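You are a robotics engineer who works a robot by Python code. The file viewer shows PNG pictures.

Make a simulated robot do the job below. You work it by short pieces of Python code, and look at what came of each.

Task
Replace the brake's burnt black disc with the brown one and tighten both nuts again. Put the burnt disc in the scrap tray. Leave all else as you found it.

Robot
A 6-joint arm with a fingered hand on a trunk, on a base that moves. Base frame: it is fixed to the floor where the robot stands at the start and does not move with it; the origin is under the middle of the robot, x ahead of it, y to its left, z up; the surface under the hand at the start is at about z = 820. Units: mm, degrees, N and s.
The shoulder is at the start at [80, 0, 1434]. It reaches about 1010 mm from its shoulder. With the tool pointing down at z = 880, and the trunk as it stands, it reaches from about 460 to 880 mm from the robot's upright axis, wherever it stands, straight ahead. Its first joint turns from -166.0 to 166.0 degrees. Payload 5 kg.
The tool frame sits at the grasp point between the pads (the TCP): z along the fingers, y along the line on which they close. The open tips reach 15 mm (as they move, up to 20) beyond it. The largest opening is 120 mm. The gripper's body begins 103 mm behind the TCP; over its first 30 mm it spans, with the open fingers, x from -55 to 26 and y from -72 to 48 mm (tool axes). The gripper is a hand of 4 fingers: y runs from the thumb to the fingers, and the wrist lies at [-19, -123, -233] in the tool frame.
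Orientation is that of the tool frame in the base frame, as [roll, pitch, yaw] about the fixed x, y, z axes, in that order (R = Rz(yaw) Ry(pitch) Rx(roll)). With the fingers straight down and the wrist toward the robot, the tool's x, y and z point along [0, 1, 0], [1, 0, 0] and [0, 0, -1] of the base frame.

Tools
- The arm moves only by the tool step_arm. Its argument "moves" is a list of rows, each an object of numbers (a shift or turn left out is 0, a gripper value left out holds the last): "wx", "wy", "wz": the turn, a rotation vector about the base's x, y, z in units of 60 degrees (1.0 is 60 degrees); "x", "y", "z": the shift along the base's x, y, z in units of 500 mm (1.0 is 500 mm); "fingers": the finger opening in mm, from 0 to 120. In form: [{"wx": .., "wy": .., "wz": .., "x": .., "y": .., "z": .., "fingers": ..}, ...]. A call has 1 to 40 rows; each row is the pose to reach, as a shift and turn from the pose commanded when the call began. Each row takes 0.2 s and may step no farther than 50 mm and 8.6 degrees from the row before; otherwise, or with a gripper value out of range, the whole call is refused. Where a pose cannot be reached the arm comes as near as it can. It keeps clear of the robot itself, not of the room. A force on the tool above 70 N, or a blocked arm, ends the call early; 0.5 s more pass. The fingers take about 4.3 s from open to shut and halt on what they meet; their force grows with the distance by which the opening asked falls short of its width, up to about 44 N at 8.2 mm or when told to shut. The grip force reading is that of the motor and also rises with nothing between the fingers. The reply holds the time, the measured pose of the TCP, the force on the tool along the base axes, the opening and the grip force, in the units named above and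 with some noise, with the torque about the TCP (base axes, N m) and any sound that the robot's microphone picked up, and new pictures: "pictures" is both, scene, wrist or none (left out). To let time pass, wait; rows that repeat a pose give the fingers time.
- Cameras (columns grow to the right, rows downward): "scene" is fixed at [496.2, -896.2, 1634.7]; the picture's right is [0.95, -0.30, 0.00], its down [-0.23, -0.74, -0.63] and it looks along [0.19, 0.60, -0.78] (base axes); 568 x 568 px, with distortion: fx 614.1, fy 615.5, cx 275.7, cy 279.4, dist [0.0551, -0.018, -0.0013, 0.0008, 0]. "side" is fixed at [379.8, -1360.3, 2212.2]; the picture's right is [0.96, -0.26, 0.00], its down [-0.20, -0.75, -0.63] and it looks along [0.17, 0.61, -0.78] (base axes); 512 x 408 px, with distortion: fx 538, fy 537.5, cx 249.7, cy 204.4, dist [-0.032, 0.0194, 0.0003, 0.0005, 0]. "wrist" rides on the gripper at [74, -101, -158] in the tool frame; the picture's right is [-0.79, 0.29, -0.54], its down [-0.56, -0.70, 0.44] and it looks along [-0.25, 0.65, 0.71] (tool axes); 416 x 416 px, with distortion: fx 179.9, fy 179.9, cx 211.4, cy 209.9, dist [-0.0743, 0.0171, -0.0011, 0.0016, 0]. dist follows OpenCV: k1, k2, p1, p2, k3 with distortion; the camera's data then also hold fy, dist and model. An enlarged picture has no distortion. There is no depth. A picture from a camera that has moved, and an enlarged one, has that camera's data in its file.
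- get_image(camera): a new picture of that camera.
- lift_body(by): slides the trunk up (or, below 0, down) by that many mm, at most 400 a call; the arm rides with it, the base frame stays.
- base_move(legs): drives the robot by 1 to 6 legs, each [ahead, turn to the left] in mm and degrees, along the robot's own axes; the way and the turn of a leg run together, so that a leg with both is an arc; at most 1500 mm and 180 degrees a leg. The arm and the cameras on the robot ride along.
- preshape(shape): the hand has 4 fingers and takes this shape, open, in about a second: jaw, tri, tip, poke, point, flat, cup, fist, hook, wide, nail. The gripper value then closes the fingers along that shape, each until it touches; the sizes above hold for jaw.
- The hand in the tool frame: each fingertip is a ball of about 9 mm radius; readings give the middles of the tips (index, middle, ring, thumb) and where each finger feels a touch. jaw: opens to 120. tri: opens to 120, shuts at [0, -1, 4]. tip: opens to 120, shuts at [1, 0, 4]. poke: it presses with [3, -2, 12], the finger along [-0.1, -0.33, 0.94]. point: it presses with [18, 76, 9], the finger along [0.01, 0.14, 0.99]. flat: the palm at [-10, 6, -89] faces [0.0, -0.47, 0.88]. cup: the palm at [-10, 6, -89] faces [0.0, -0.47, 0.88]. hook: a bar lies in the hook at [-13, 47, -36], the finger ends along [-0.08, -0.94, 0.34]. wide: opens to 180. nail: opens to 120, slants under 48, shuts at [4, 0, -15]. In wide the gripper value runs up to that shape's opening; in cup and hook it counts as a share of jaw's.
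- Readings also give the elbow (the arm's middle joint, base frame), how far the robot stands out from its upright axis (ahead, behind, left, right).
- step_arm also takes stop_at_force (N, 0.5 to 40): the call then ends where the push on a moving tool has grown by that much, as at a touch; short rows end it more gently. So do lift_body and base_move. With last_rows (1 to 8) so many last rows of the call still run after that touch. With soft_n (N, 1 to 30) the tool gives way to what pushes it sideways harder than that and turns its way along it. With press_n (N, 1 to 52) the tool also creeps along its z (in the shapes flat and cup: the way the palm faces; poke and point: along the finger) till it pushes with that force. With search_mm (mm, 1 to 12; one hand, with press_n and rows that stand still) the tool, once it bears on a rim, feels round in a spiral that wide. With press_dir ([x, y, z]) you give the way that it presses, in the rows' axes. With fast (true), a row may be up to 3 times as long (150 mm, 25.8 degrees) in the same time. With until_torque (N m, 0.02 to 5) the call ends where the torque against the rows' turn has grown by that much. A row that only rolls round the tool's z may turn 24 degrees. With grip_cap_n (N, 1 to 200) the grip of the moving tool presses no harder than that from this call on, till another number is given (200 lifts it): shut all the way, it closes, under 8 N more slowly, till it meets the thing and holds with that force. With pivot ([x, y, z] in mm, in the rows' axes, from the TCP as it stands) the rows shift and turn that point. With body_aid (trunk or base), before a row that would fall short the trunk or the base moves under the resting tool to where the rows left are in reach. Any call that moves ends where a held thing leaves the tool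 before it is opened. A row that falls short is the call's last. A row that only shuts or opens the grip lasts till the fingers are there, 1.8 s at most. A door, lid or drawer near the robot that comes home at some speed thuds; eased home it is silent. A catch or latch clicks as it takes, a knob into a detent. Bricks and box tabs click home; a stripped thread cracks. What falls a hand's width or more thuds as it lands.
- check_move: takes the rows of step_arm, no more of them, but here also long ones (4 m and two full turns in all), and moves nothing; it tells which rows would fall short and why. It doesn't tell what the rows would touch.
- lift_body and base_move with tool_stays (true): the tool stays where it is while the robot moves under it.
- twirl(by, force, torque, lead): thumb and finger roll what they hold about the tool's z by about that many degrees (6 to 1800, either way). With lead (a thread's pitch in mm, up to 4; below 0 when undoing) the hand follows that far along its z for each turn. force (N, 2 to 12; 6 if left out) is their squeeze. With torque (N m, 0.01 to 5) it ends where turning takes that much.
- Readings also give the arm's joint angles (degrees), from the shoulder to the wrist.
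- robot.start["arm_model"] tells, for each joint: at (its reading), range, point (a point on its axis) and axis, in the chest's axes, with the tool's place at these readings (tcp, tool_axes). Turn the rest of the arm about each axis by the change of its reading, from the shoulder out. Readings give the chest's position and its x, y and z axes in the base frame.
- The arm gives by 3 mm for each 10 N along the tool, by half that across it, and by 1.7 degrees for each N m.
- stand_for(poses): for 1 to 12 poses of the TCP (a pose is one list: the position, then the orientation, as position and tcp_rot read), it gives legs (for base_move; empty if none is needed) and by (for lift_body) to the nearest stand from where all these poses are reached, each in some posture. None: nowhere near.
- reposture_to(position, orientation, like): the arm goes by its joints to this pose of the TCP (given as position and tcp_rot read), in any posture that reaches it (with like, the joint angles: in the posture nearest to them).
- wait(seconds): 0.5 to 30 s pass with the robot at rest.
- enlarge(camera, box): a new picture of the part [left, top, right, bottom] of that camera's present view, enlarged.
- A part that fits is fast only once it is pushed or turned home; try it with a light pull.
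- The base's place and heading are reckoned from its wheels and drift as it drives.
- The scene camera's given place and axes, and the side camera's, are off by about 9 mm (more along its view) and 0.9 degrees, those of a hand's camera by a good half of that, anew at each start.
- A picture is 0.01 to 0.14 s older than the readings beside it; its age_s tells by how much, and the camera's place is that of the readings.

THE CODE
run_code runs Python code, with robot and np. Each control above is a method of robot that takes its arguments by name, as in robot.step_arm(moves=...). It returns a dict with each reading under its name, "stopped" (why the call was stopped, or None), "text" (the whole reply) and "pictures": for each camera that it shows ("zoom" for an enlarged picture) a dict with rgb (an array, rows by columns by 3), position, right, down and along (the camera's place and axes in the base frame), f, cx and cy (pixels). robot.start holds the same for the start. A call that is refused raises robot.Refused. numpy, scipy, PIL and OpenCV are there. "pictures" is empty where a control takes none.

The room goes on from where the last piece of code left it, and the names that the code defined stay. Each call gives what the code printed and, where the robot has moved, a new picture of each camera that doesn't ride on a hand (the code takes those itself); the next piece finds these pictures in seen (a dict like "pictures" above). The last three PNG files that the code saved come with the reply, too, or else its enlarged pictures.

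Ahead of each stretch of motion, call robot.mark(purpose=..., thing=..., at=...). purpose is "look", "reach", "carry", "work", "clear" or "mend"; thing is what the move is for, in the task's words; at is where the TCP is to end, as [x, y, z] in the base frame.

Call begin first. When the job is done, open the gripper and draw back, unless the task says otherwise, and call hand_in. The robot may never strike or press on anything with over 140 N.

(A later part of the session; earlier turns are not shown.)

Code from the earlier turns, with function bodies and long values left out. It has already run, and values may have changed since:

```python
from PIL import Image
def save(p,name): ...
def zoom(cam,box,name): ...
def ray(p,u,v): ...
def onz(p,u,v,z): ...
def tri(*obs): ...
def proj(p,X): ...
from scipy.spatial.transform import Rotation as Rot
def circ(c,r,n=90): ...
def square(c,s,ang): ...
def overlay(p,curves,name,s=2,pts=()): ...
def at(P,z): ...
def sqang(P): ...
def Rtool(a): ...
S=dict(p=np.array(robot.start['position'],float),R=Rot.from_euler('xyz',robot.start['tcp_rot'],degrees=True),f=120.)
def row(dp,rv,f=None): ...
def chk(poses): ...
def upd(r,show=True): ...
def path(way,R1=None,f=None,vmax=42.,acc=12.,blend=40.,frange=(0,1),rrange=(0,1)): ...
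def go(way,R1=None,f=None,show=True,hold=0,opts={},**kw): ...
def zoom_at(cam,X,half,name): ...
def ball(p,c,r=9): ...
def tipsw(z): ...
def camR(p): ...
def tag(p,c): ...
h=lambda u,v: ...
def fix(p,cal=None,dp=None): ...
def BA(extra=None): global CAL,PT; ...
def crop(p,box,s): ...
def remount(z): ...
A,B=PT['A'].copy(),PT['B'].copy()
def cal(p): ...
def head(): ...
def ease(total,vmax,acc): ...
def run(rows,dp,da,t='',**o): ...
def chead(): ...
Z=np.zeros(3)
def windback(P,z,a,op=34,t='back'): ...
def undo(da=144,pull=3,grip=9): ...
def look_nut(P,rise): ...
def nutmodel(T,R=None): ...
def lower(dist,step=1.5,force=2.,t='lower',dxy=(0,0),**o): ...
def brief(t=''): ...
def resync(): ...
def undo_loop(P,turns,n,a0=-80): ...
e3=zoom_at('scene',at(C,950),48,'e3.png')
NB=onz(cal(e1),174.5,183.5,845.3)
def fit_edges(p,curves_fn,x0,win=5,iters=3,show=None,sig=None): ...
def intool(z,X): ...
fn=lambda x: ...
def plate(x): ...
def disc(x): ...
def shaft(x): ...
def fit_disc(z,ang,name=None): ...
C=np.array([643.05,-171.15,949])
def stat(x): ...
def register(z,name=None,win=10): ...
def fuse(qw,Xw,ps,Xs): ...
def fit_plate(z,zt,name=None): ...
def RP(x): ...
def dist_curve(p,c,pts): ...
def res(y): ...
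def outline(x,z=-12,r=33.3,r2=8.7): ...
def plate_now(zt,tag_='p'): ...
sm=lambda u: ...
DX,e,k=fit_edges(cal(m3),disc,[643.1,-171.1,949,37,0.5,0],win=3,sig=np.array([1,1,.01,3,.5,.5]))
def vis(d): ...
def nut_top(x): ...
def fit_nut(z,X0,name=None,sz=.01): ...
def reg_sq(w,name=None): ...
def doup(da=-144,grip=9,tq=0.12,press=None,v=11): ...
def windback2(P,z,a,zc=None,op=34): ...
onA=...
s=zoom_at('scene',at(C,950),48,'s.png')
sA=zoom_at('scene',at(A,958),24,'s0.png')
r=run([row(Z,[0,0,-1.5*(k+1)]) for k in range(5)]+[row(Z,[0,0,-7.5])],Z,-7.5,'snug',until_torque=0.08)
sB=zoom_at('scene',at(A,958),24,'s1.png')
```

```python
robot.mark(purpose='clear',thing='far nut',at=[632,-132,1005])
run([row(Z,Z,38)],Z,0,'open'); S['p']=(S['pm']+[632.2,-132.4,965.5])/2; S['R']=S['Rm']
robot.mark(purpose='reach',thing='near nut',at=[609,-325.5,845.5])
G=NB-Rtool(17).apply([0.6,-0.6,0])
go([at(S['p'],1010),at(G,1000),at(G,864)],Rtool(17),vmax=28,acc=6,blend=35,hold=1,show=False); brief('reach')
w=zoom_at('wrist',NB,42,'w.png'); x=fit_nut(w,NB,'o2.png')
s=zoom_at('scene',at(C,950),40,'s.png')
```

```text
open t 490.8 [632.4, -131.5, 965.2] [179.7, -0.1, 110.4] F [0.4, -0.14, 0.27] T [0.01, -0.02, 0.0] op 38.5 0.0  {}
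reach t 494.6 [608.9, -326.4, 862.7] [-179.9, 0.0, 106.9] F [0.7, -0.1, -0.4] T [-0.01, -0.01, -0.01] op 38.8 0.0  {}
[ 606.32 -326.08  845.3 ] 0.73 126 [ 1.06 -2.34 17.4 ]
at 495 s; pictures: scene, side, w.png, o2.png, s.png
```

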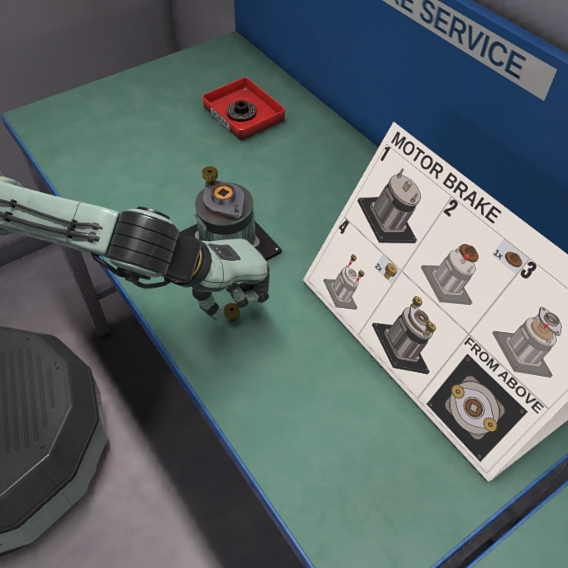

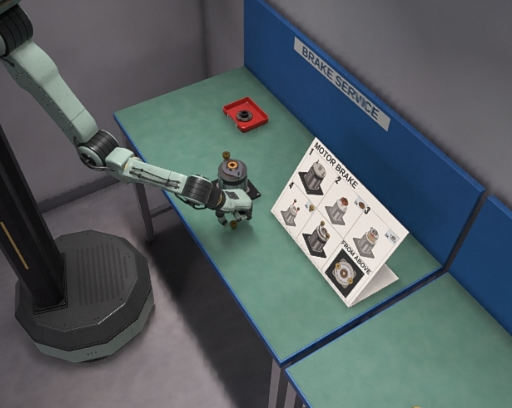

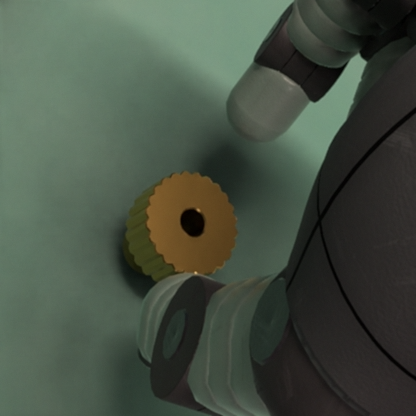

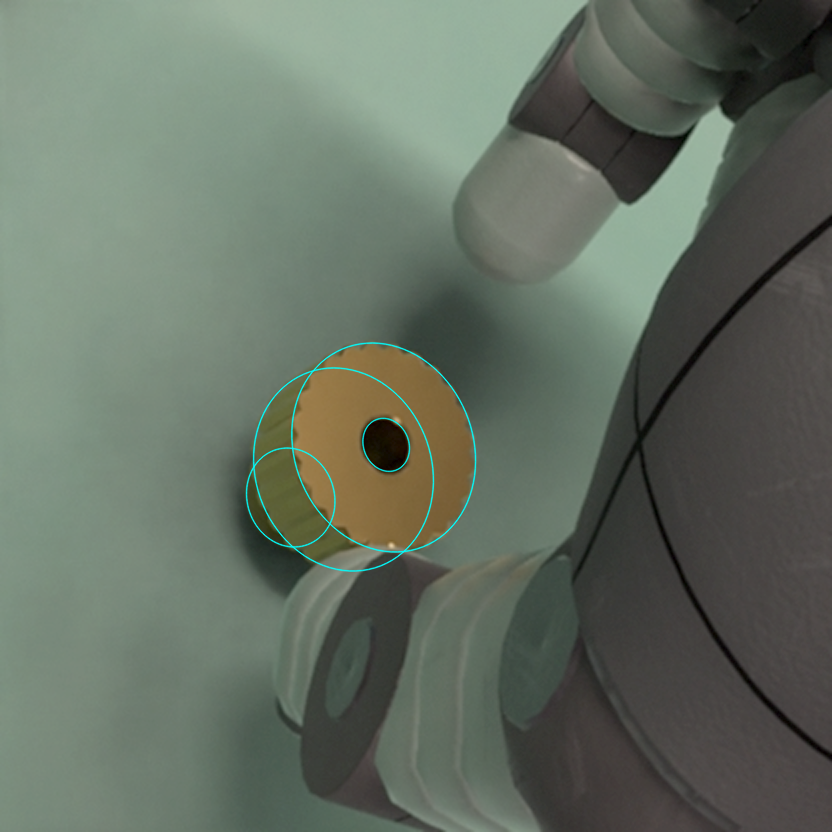

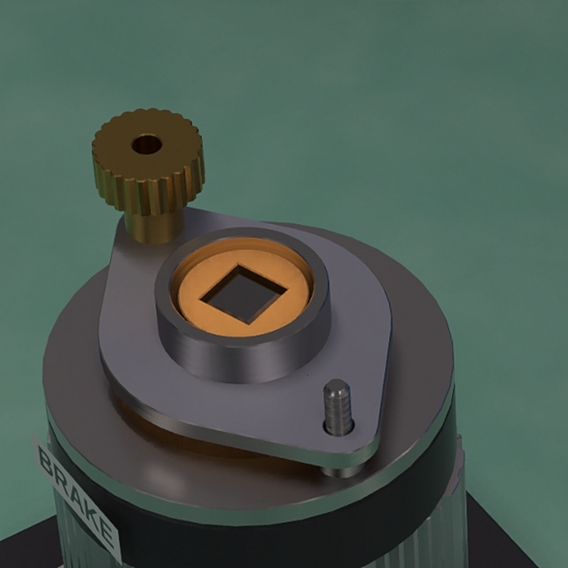

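```python
d=S['R'].apply([0,-0.9,0]); dp=d+[0,0,-17.5]
run([row(d+[0,0,-17.5*u],Z) for u in ease(1,.25,.12)],dp,0,'down')
r=run([row(Z,Z,0)],Z,0,'grip',grip_cap_n=9); print(r['fingertips'])
w=zoom_at('wrist',NB,42,'w.png'); x=fit_nut(w,at(S['pm'],845.3)); off=intool(w,x)
t=r['touch']; assert t[0] and t[3] and abs(t[0][1]-t[3][1]-25.3)<3 and abs(off[2])<2.5
S['p'][:2]=(NB-S['R'].apply([off[0],off[1],0]))[:2]
robot.mark(purpose='carry',thing='near nut',at=[654.7,-209.2,970])
G=B-Rtool(48).apply([off[0],off[1],0])
go([at(S['p'],1012),at(G,1012),at(G,984)],Rtool(48),vmax=24,acc=5,blend=30,rrange=(0.3,0.92),hold=2,show=False); brief('carry')
s=zoom_at('scene',at(B,965),40,'s.png'); w=zoom_at('wrist',at(B,965),50,'w.png')
x=fit_nut(w,S['pm']+S['Rm'].apply(off))
q,d=reg_sq(w); X=x-d; print(X,B)
overlay(cal(s),nutmodel(X)+[circ(at(B,952.65),1.9)],'o1.png'); overlay(q,nutmodel(X)+disc(DX)+[circ(at(B,952.65),1.9)],'o2.png')
```

```text
down t 496.0 [608.5, -326.8, 847.3] [-179.9, -0.1, 106.9] F [0.6, 0.4, -0.7] T [0.01, 0.02, 0.01] op 38.8 0.1  {}
grip t 497.7 [608.9, -326.4, 847.3] [-179.9, 0.0, 106.9] F [0.02, 0.07, 0.13] T [-0.02, -0.02, 0.01] op 20.3 8.7  {'touch': [[2.1, 9.5, 4.5], None, None, [0.1, -14.3, 3.2]]}
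[[2.4, 16.5, 5.2], [-11.1, -4.2, -62.8], [-33.0, -7.5, -71.8], [-0.1, -22.5, 3.1]]
[ 605.48 -326.64  845.3 ] 0.58 97 [ 0.77 -3.34  2.01]
carry t 501.7 [653.1, -208.7, 984.1] [-179.9, 0.0, 137.9] F [-0.05, 0.23, -0.3] T [-0.02, -0.02, -0.02] op 18.9 8.5  {'touch': [[2.2, 9.8, 5.0], None, None, [0.7, -15.2, 2.5]]}
[ 649.41 -209.92  982.1 ] 0.59 110 [ 1.92 -3.38  2.01]
reg [-2.78 -2.1   2.21] 0.33 139
[ 652.19 -207.82  979.89] [ 654.74 -209.22  965.47]
at 502 s; pictures: scene, side, w.png, o1.png, o2.png
```

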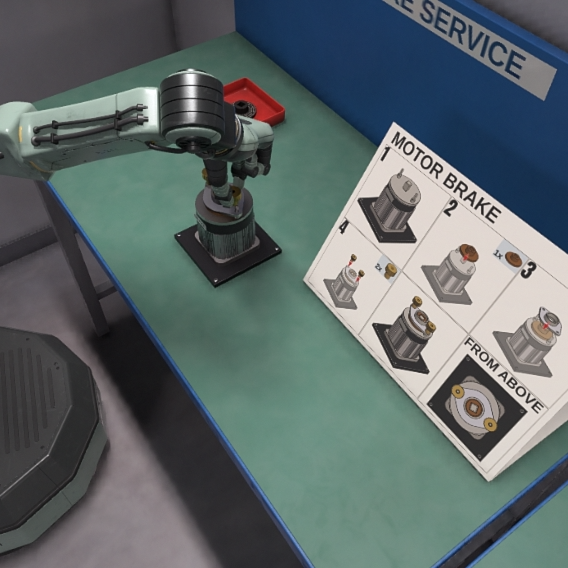

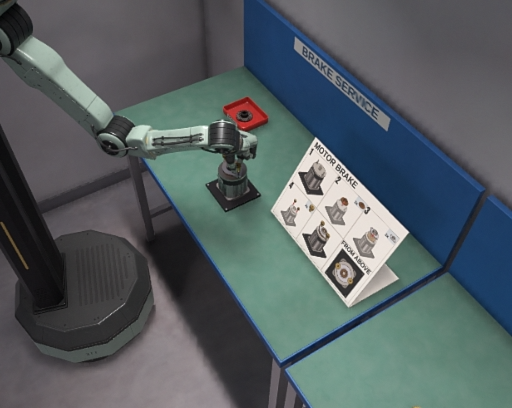

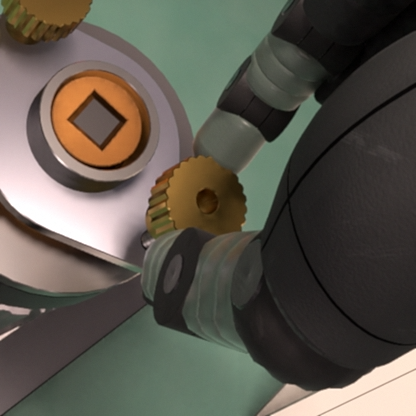

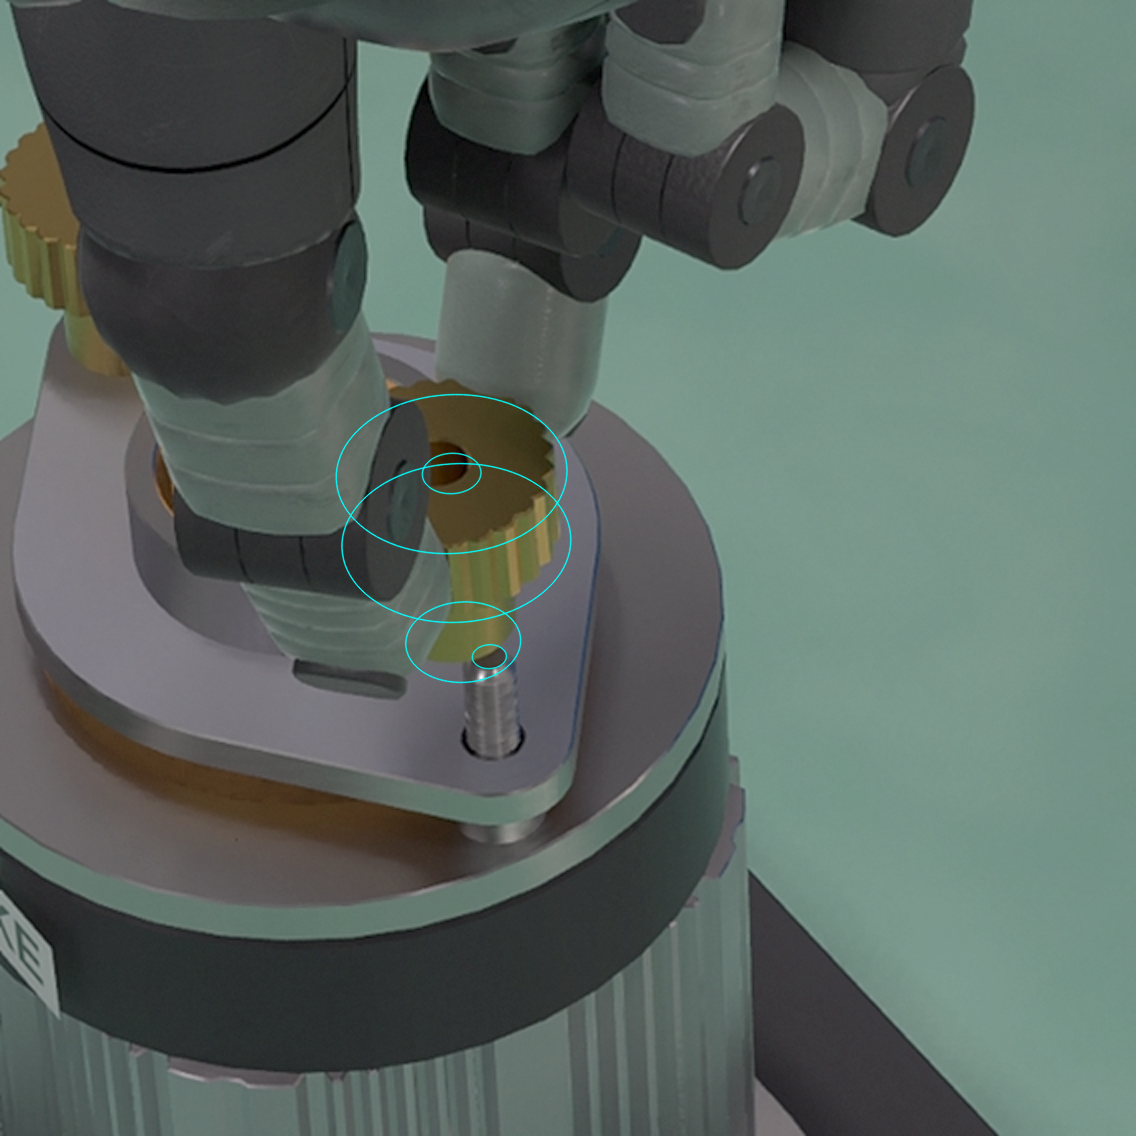

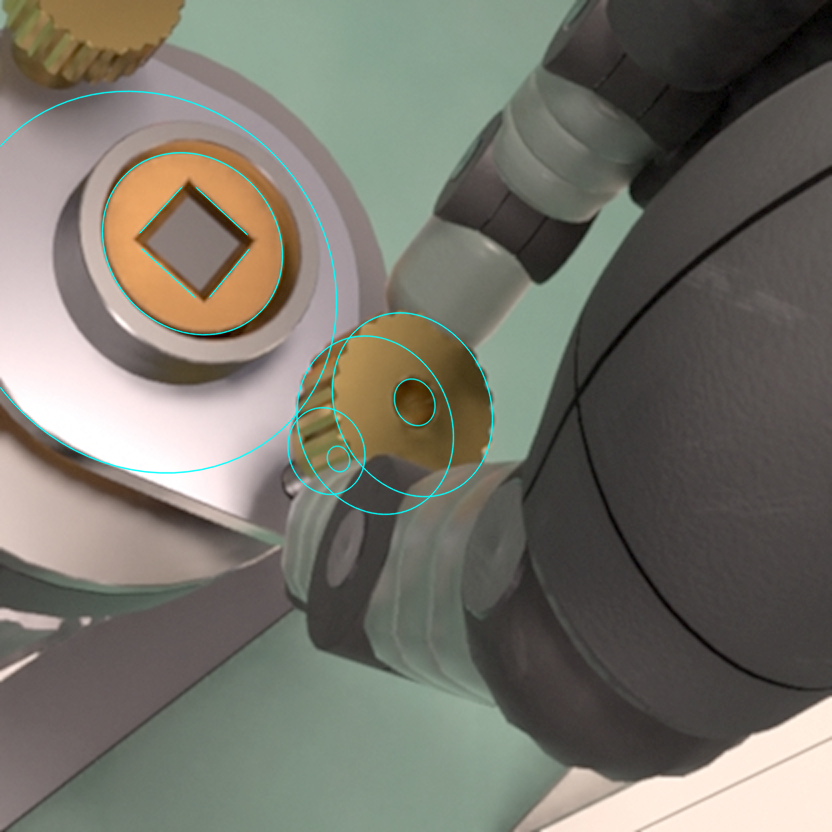

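```python
X,e=tri((q,*proj(cal(w),x)[0]),(cal(s),*h(438.5,462))); print(X,e,'stud',B,'cmd',S['p'])
print('neck bottom',onz(cal(s),*h(455.5,622),X[2]-25.0))
overlay(cal(s),nutmodel(X)+[circ(at(B,952.65),1.9)],'o1.png'); w2=zoom_at('wrist',X,24,'w2.png')
q2=cal(w2); q2['position']=q['position']; overlay(q2,nutmodel(X),'o2.png')
```

```text
[ 650.75 -208.12  982.09] [0.1, 0.1] stud [ 654.74 -209.22  965.47] cmd [ 657.54 -207.25  984.  ]
neck bottom [ 651.64 -207.33  957.09]
at 502 s; pictures: o1.png, w2.png, o2.png
```

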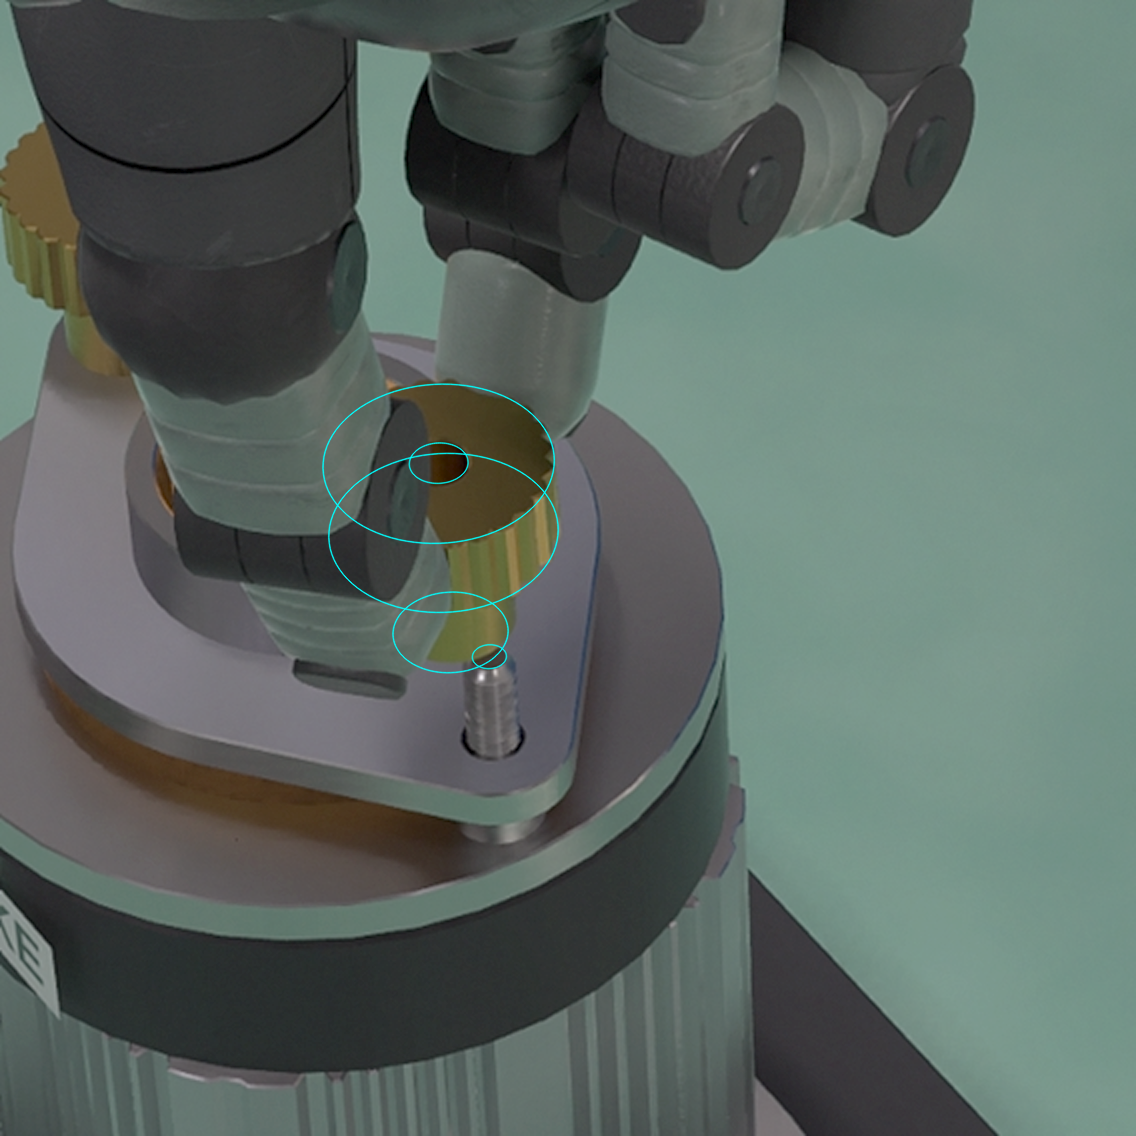

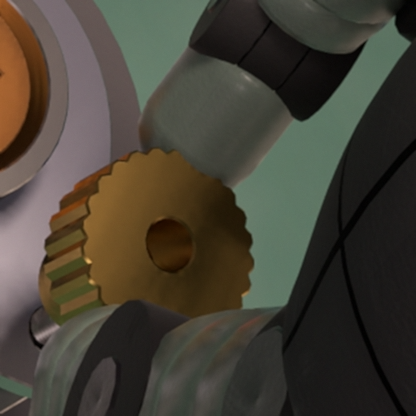

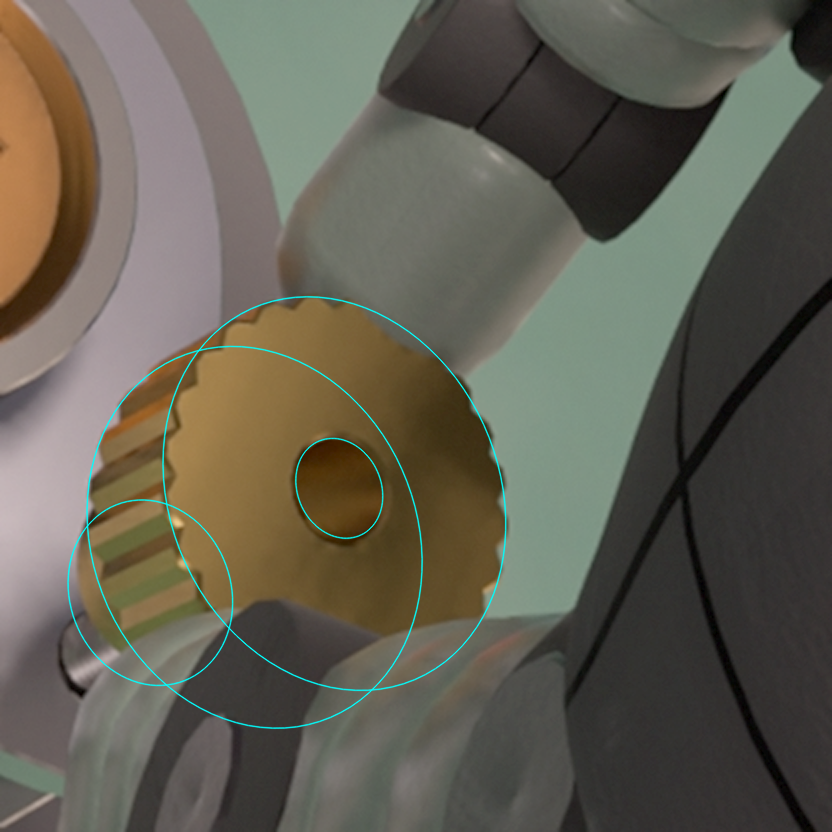

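```python
rv=np.array([-1.4,1.7,0]); lat=np.array([3.9,-1.15,0]); p0=S['p'].copy()
rows=[row(lat/2,rv/2),row(lat,rv)]+[row(lat+[0,0,-1.3*k],rv) for k in range(1,14)]
r=upd(robot.step_arm(moves=rows,stop_at_force=3.5),False); brief('lower')
S['p']=p0+lat+[0,0,-16.9]; S['R']=Rot.from_rotvec(rv,degrees=True)*S['R']
if r['stopped']: resync()
s=zoom_at('scene',at(B,965),40,'s.png'); w=zoom_at('wrist',at(B,965),50,'w.png')
x=fit_nut(w,S['pm']+S['Rm'].apply([1.9,-3.4,2]))
overlay(cal(s),nutmodel(B+[0,0,4.2]),'o1.png')
```

```text
lower t 505.2 [657.8, -207.8, 971.4] [-177.9, -0.2, 137.9] F [-0.9, 1.8, -0.5] T [-0.02, 0.0, -0.02] op 18.6 9.2 stopped in row 15: the force on the tool changed by as much as was asked; the commanded pose now lies on the r {'touch': [[2.0, 10.6, 6.1], None, None, [0.2, -14.5, 3.1]]}
[ 654.96 -208.88  969.53] 0.62 106 [ 1.38 -2.63  1.97]
at 505 s; pictures: scene, side, s.png, w.png, o1.png
```

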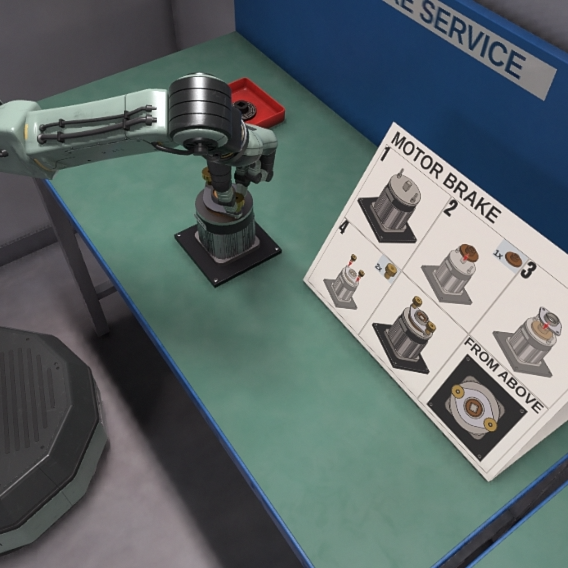

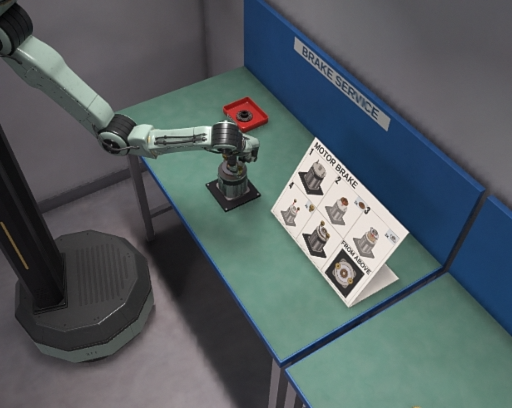

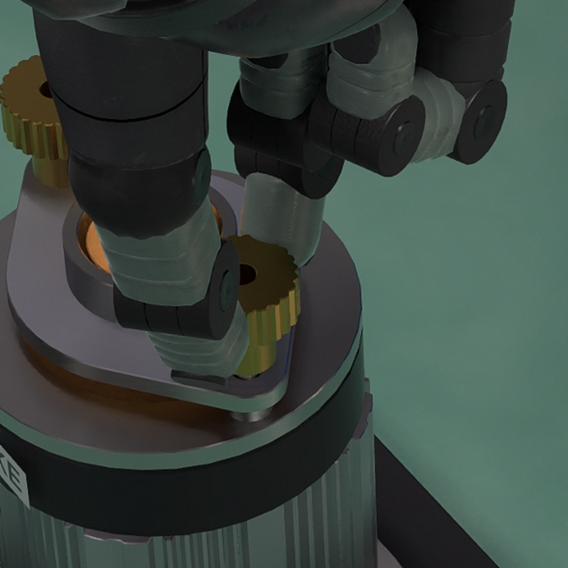

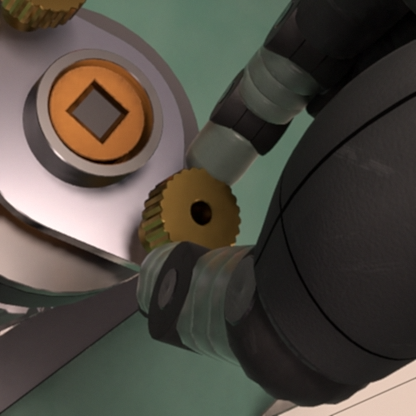

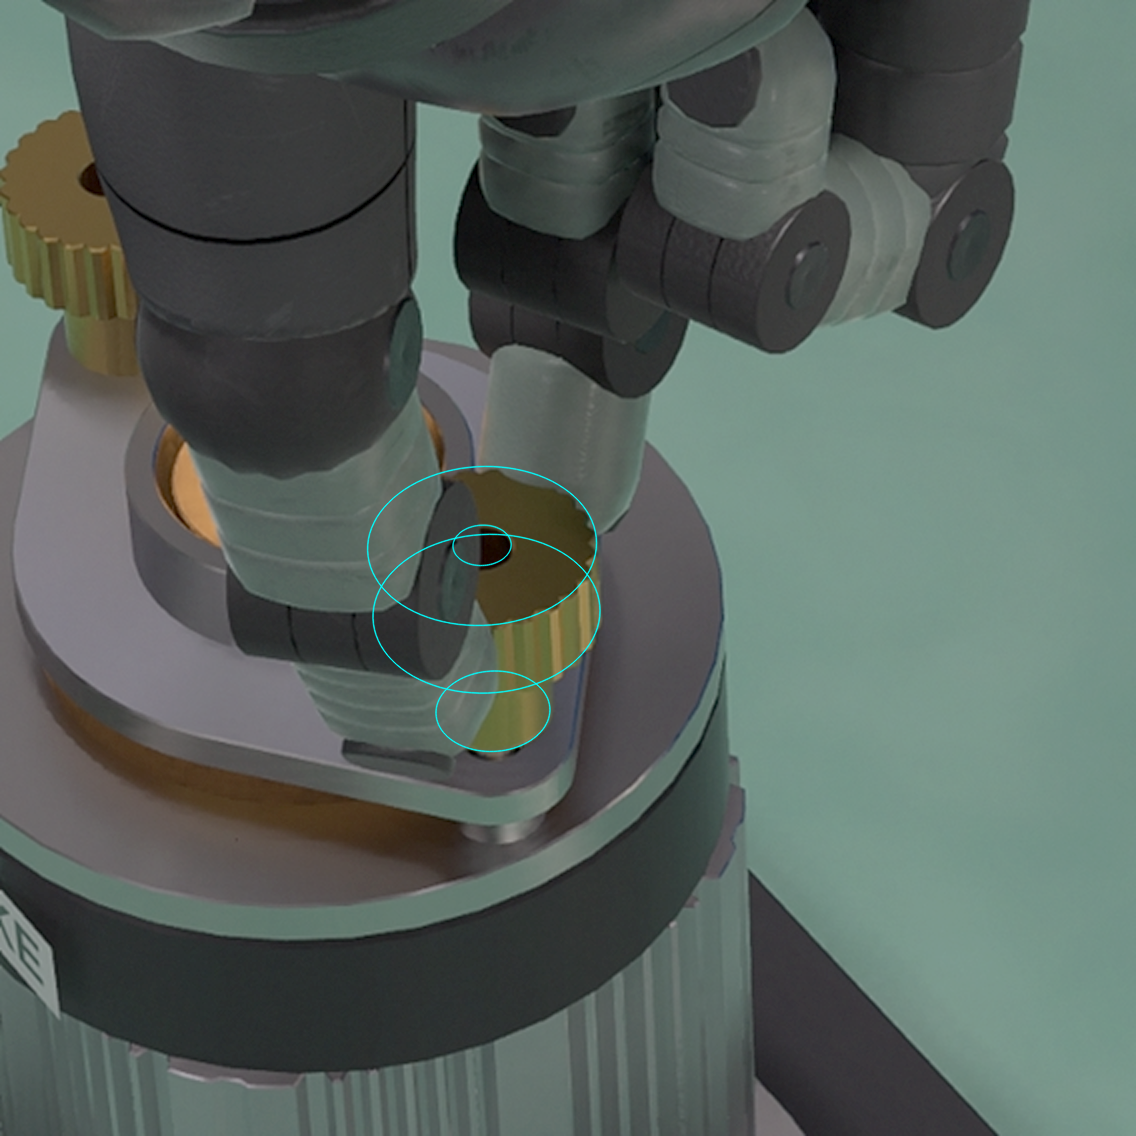

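```python
robot.mark(purpose='work',thing='near nut',at=[654.7,-209.2,966])
pv=S['R'].apply([1.3,-2.5,2.]); S['p'][:2]=(B-pv)[:2]; da=-128
dp=pv-Rot.from_rotvec([0,0,da],degrees=True).apply(pv)
rows=[row(Z,[0,0,a]) for a in ease(da,8,3)]
r=run(rows+[rows[-1]],dp,da,'start',press_n=2.5,pivot=[float(v) for v in pv]); onB=128/360
assert not r['stopped']
run([row(Z,Z,36)],Z,0,'open'); S['p'][2]=S['pm'][2]
dp=at(B,969.8)-S['p']; R0=S['R']; a0=chead()
rows=[row(dp,(Rtool(a0+a)*R0.inv()).as_rotvec(degrees=True)) for a in ease(64-a0,16,6)]
try: r=robot.step_arm(moves=rows)
except robot.Refused as ex:
    print(ex); r=robot.step_arm(moves=[row(dp,(Rtool(a0+a)*R0.inv()).as_rotvec(degrees=True)) for a in ease(64-a0,8,4)])
upd(r,False); brief('back'); S['p']=S['p']+dp; S['R']=Rtool(64)
assert not r['stopped']
r,dt=doup(press=2); onB+=dt
if not r['stopped']:
    windback(B,969.5,64); r,dt=doup(); onB+=dt
print(onB)
d1,d2=look_nut(B,4-onB)
```

```text
start t 509.2 [655.0, -212.6, 970.0] [-177.7, -0.3, 10.0] F [-0.3, 1.4, 3.0] T [0.03, -0.03, -0.02] op 18.8 9.0  {'touch': [[2.2, 9.6, 5.2], None, None, [0.1, -16.6, 2.7]]}
open t 510.9 [653.9, -213.2, 968.2] [-177.6, -0.2, 10.0] F [0.25, 0.34, 0.73] T [-0.02, -0.03, 0.02] op 37.7 0.0  {}
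back t 513.6 [655.5, -210.4, 971.4] [180.0, 0.1, 154.4] F [0.1, -0.7, 0.4] T [-0.02, 0.02, 0.0] op 37.5 0.0  {}
grip t 515.3 [655.9, -210.2, 971.5] [180.0, 0.1, 154.3] F [0.39, 0.26, -0.01] T [-0.01, -0.01, 0.01] op 21.8 9.0  {'touch': [[2.0, 13.1, 5.1], None, None, [1.8, -11.9, 3.3]]}
roll t 518.7 [654.5, -210.9, 970.8] [180.0, -0.3, 9.8] F [-2.8, 1.3, 1.2] T [0.03, 0.04, 0.01] op 20.5 9.0  {'touch': [[0.9, 11.0, 5.6], None, None, [0.1, -12.4, 2.8]]}
open t 520.2 [655.6, -211.0, 969.5] [-179.9, -0.1, 10.0] F [-0.96, 0.42, 0.12] T [-0.03, 0.01, -0.01] op 34.1 0.1  {}
back t 522.8 [656.8, -210.7, 968.5] [179.8, 0.1, 154.4] F [0.5, 0.3, 1.0] T [0.0, -0.01, 0.0] op 34.1 0.0  {}
grip t 524.3 [655.2, -209.2, 969.7] [179.8, 0.1, 154.2] F [0.59, 0.51, 0.32] T [0.06, 0.01, 0.04] op 19.8 8.6  {'touch': [[0.3, 13.3, 4.9], None, None, [0.2, -12.9, 3.3]]}
roll t 528.0 [654.6, -211.2, 968.2] [-180.0, -0.1, 9.9] F [-1.7, 0.4, -0.9] T [0.01, 0.04, -0.02] op 19.6 9.4  {'touch': [[1.2, 11.0, 5.1], None, None, [1.2, -13.4, 2.6]]}
1.1577777777777778
at 528 s; pictures: scene, side, d2.png, o1.png, o2.png
```

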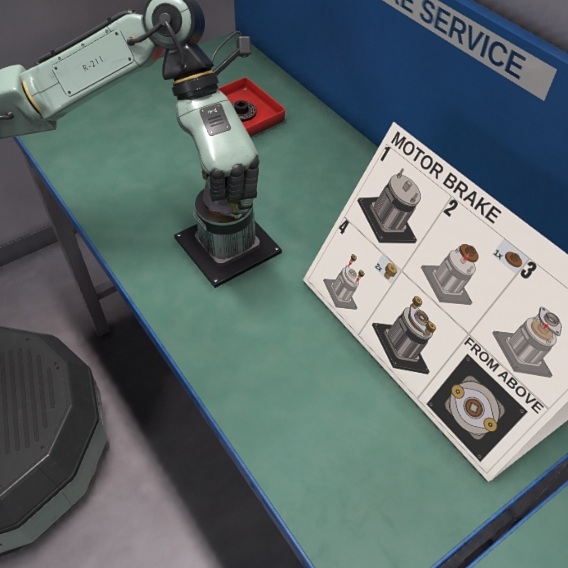

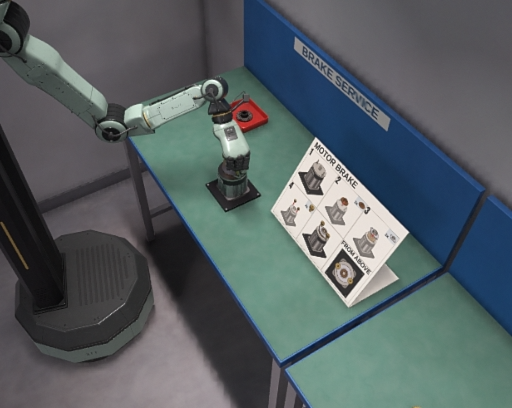

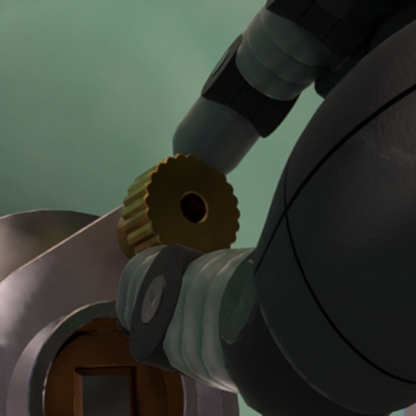

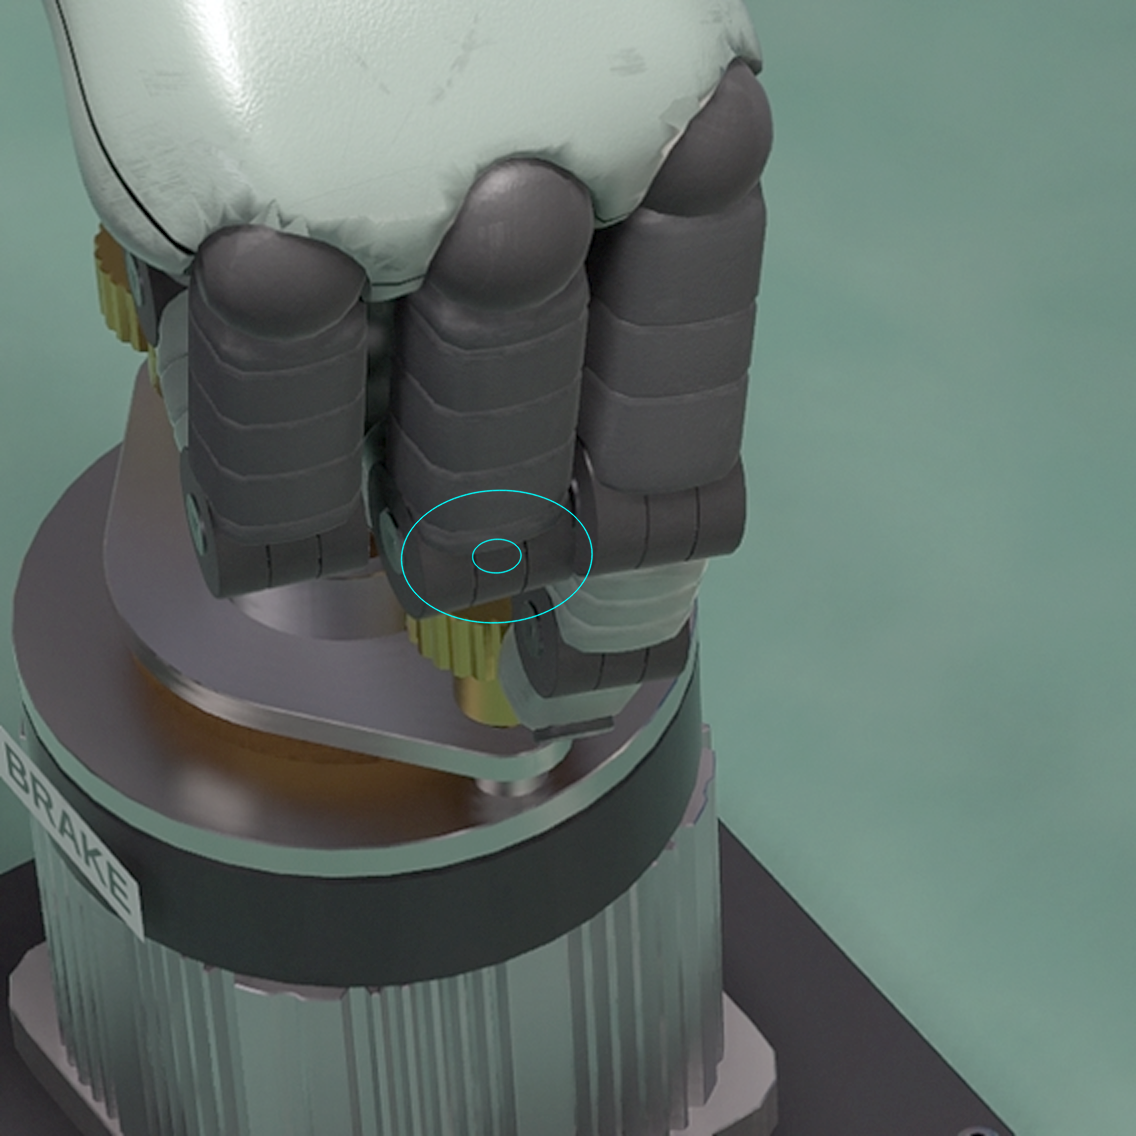

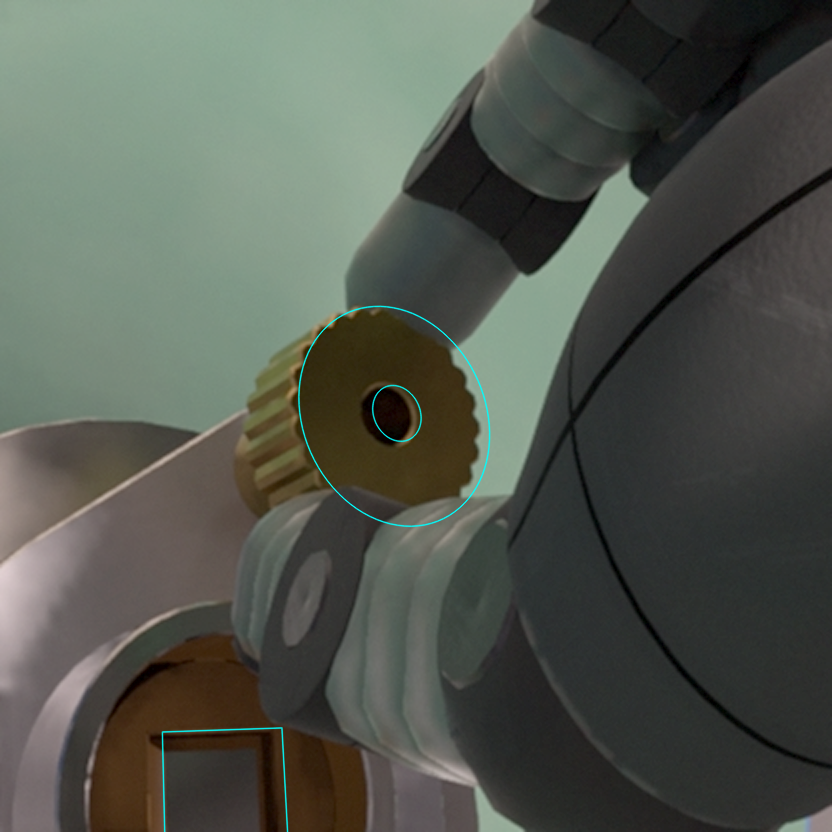

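```python
def windback3(P,z,a,op=34,late=False):
    dp=at(P,z)-S['p']; da=a-chead(); es=ease(da,16,6)
    d0=dp*[1,1,0] if late else dp
    rows=[row(Z,Z,op)]+[row(d0,[0,0,x]) for x in es]
    if late: rows[-1]=row((dp+d0)/2,[0,0,da]); rows.append(row(dp,[0,0,da]))
    return run(rows,dp,da,'back')
Bc=B+[-0.4,0.5,0]
for i in range(7):
    r=windback3(Bc,max(968.2,969.0-0.4*i),64)
    if r['stopped']: break
    r,dt=doup(); onB+=dt; print('   on',round(onB,2))
    if r['stopped']: break
if not r['stopped']:
    for i in range(3):
        r=windback3(Bc,965.7,54,late=True)
        if r['stopped']: break
        r,dt=doup(da=-80,grip=18,tq=0.2,v=5); onB+=dt; print('   on',round(onB,2))
        if r['stopped']: break
s=zoom_at('scene',at(C,950),48,'s.png'); w=zoom_at('wrist',at(B,960),42,'w.png')
overlay(cal(s),nutmodel(B),'o1.png')
```

```text
back t 531.9 [654.2, -210.7, 969.9] [-180.0, 0.0, 153.9] F [-0.8, -0.3, 0.1] T [-0.03, -0.02, 0.04] op 35.9 0.1  {}
grip t 533.4 [655.5, -210.9, 968.8] [-179.9, 0.1, 153.9] F [0.21, -0.18, 0.12] T [-0.02, -0.02, 0.0] op 25.1 9.1  {'touch': [[2.1, 13.4, 3.4], None, None, [-0.8, -11.8, 2.7]]}
roll t 536.8 [653.3, -208.8, 970.0] [-180.0, -0.2, 9.9] F [-1.1, 0.9, -0.5] T [-0.01, 0.02, 0.0] op 19.4 8.9  {'touch': [[1.9, 12.9, 5.4], None, None, [-0.1, -12.0, 3.5]]}
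   on 1.56
back t 540.7 [655.2, -211.5, 967.5] [179.8, 0.1, 153.9] F [0.0, 0.0, 0.6] T [-0.04, -0.01, 0.0] op 33.2 0.0  {}
grip t 542.2 [655.6, -211.4, 967.7] [179.8, 0.0, 153.8] F [0.17, 0.03, 0.22] T [0.03, -0.02, 0.0] op 21.2 8.7  {'touch': [[0.8, 13.6, 5.1], None, None, [-0.3, -11.6, 3.6]]}
roll t 545.5 [654.8, -211.2, 967.5] [180.0, 0.0, 10.2] F [-0.7, 2.0, -0.4] T [0.01, 0.01, 0.0] op 21.8 9.0  {'touch': [[0.6, 12.5, 4.6], None, None, [1.1, -13.4, 2.6]]}
   on 1.96
back t 549.2 [654.6, -211.2, 968.0] [-179.9, 0.2, 154.1] F [-0.1, -0.4, -0.4] T [0.01, -0.01, -0.02] op 35.0 0.1  {}
grip t 550.7 [655.1, -210.4, 967.7] [-180.0, 0.3, 154.0] F [0.24, 0.34, 0.19] T [0.02, 0.01, 0.0] op 19.2 9.0  {'touch': [[0.7, 12.5, 5.3], None, None, [1.2, -11.8, 4.0]]}
roll t 554.1 [655.3, -210.3, 967.4] [179.7, 0.0, 9.7] F [1.1, 1.5, 0.1] T [-0.05, 0.04, 0.0] op 19.5 9.2  {'touch': [[0.1, 12.4, 4.6], None, None, [1.2, -12.5, 2.5]]}
   on 2.36
back t 558.1 [655.2, -210.8, 967.9] [-180.0, 0.0, 153.9] F [0.0, 0.5, 0.5] T [0.01, 0.03, -0.02] op 33.8 0.1  {}
grip t 559.6 [655.3, -210.7, 967.3] [180.0, 0.1, 154.1] F [0.14, 0.06, -0.14] T [0.0, 0.0, 0.0] op 25.2 9.1  {'touch': [[1.3, 14.1, 4.6], None, None, [0.4, -11.9, 3.1]]}
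roll t 562.9 [655.2, -209.8, 968.3] [179.8, -0.1, 9.9] F [-3.4, 1.3, 0.1] T [0.01, -0.01, -0.02] op 22.0 9.0  {'touch': [[2.4, 12.8, 4.9], None, None, [-1.0, -11.6, 3.5]]}
   on 2.76
back t 566.6 [654.3, -210.4, 968.0] [180.0, 0.2, 154.2] F [0.1, 0.4, 0.2] T [-0.03, -0.06, 0.0] op 33.9 0.1  {}
grip t 568.1 [654.7, -210.5, 967.5] [180.0, 0.2, 154.1] F [0.16, 0.05, 0.1] T [0.03, -0.01, -0.01] op 21.7 8.7  {'touch': [[0.8, 12.9, 5.5], None, None, [1.2, -11.4, 3.3]]}
roll t 571.5 [653.9, -209.9, 967.5] [-179.8, 0.2, 9.8] F [-1.0, 0.7, -0.3] T [0.0, -0.02, 0.0] op 21.7 9.0  {'touch': [[2.0, 12.0, 4.2], None, None, [1.0, -12.7, 3.2]]}
   on 3.16
back t 575.2 [654.2, -210.3, 967.6] [179.8, -0.2, 154.0] F [0.8, 0.4, -0.7] T [0.01, -0.03, 0.03] op 34.5 0.0  {}
grip t 576.7 [656.2, -210.5, 968.2] [179.9, 0.2, 154.0] F [0.36, 0.83, -0.04] T [0.07, -0.04, 0.02] op 19.3 8.9  {'touch': [[0.8, 13.0, 5.6], None, None, [0.5, -12.7, 3.1]]}
roll t 580.0 [654.8, -210.7, 968.2] [-179.9, 0.2, 10.2] F [-0.7, -0.2, -1.1] T [-0.04, -0.04, 0.07] op 18.2 8.8  {'touch': [[1.1, 12.4, 5.2], None, None, [1.2, -12.6, 2.7]]}
   on 3.56
back t 583.9 [654.8, -210.6, 968.0] [179.9, -0.1, 154.0] F [0.3, -0.2, 1.0] T [0.03, 0.02, -0.02] op 35.0 0.0  {}
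grip t 585.4 [655.0, -210.8, 967.8] [180.0, -0.1, 153.9] F [-0.07, -0.2, 0.16] T [0.02, -0.01, 0.01] op 23.1 3.7  {'touch': [[0.1, 14.1, 4.1], None, None, [0.2, -12.3, 2.5]]}
roll t 588.8 [653.2, -209.8, 968.2] [-180.0, -0.2, 10.1] F [-1.0, 1.3, 0.5] T [-0.01, 0.0, 0.03] op 23.4 8.7  {'touch': [[1.4, 12.8, 3.5], None, None, [0.6, -12.3, 2.8]]}
   on 3.96
back t 592.6 [655.0, -210.3, 966.1] [-180.0, 0.2, 144.0] F [0.0, -0.5, -0.1] T [0.06, 0.01, -0.01] op 34.8 0.2  {}
grip t 594.1 [655.5, -209.9, 965.8] [-179.9, 0.2, 143.9] F [0.24, 0.1, 0.09] T [0.0, 0.02, -0.01] op 22.7 17.7  {'touch': [[0.8, 12.5, 4.1], None, None, [-0.1, -12.1, 2.6]]}
roll t 598.0 [654.9, -211.3, 965.5] [-180.0, -0.1, 64.1] F [-2.6, -1.3, 0.7] T [-0.01, -0.01, 0.03] op 22.3 18.2  {'touch': [[1.7, 13.1, 3.9], None, None, [-0.5, -11.7, 3.7]]}
   on 4.18
back t 601.0 [654.7, -209.3, 966.1] [180.0, 0.3, 143.9] F [-0.5, -0.3, -0.3] T [0.02, 0.0, -0.02] op 34.9 0.1  {}
grip t 602.5 [656.8, -210.7, 965.8] [-180.0, 0.3, 144.3] F [0.56, 0.32, -0.01] T [0.04, 0.0, 0.0] op 19.1 18.3  {'touch': [[2.2, 12.8, 4.6], None, None, [-0.4, -12.6, 3.1]]}
roll t 607.1 [655.3, -211.5, 965.4] [179.4, 0.0, 72.9] F [-1.5, -0.7, -0.1] T [0.04, 0.0, 0.2] op 18.7 17.6 stopped in row 16: the torque grew by the amount asked; the commanded pose is now the measured one {'touch': [[1.9, 12.6, 5.1], None, None, [1.0, -14.2, 3.0]]}
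   on 4.38
at 607 s; pictures: scene, side, s.png, w.png, o1.png
```

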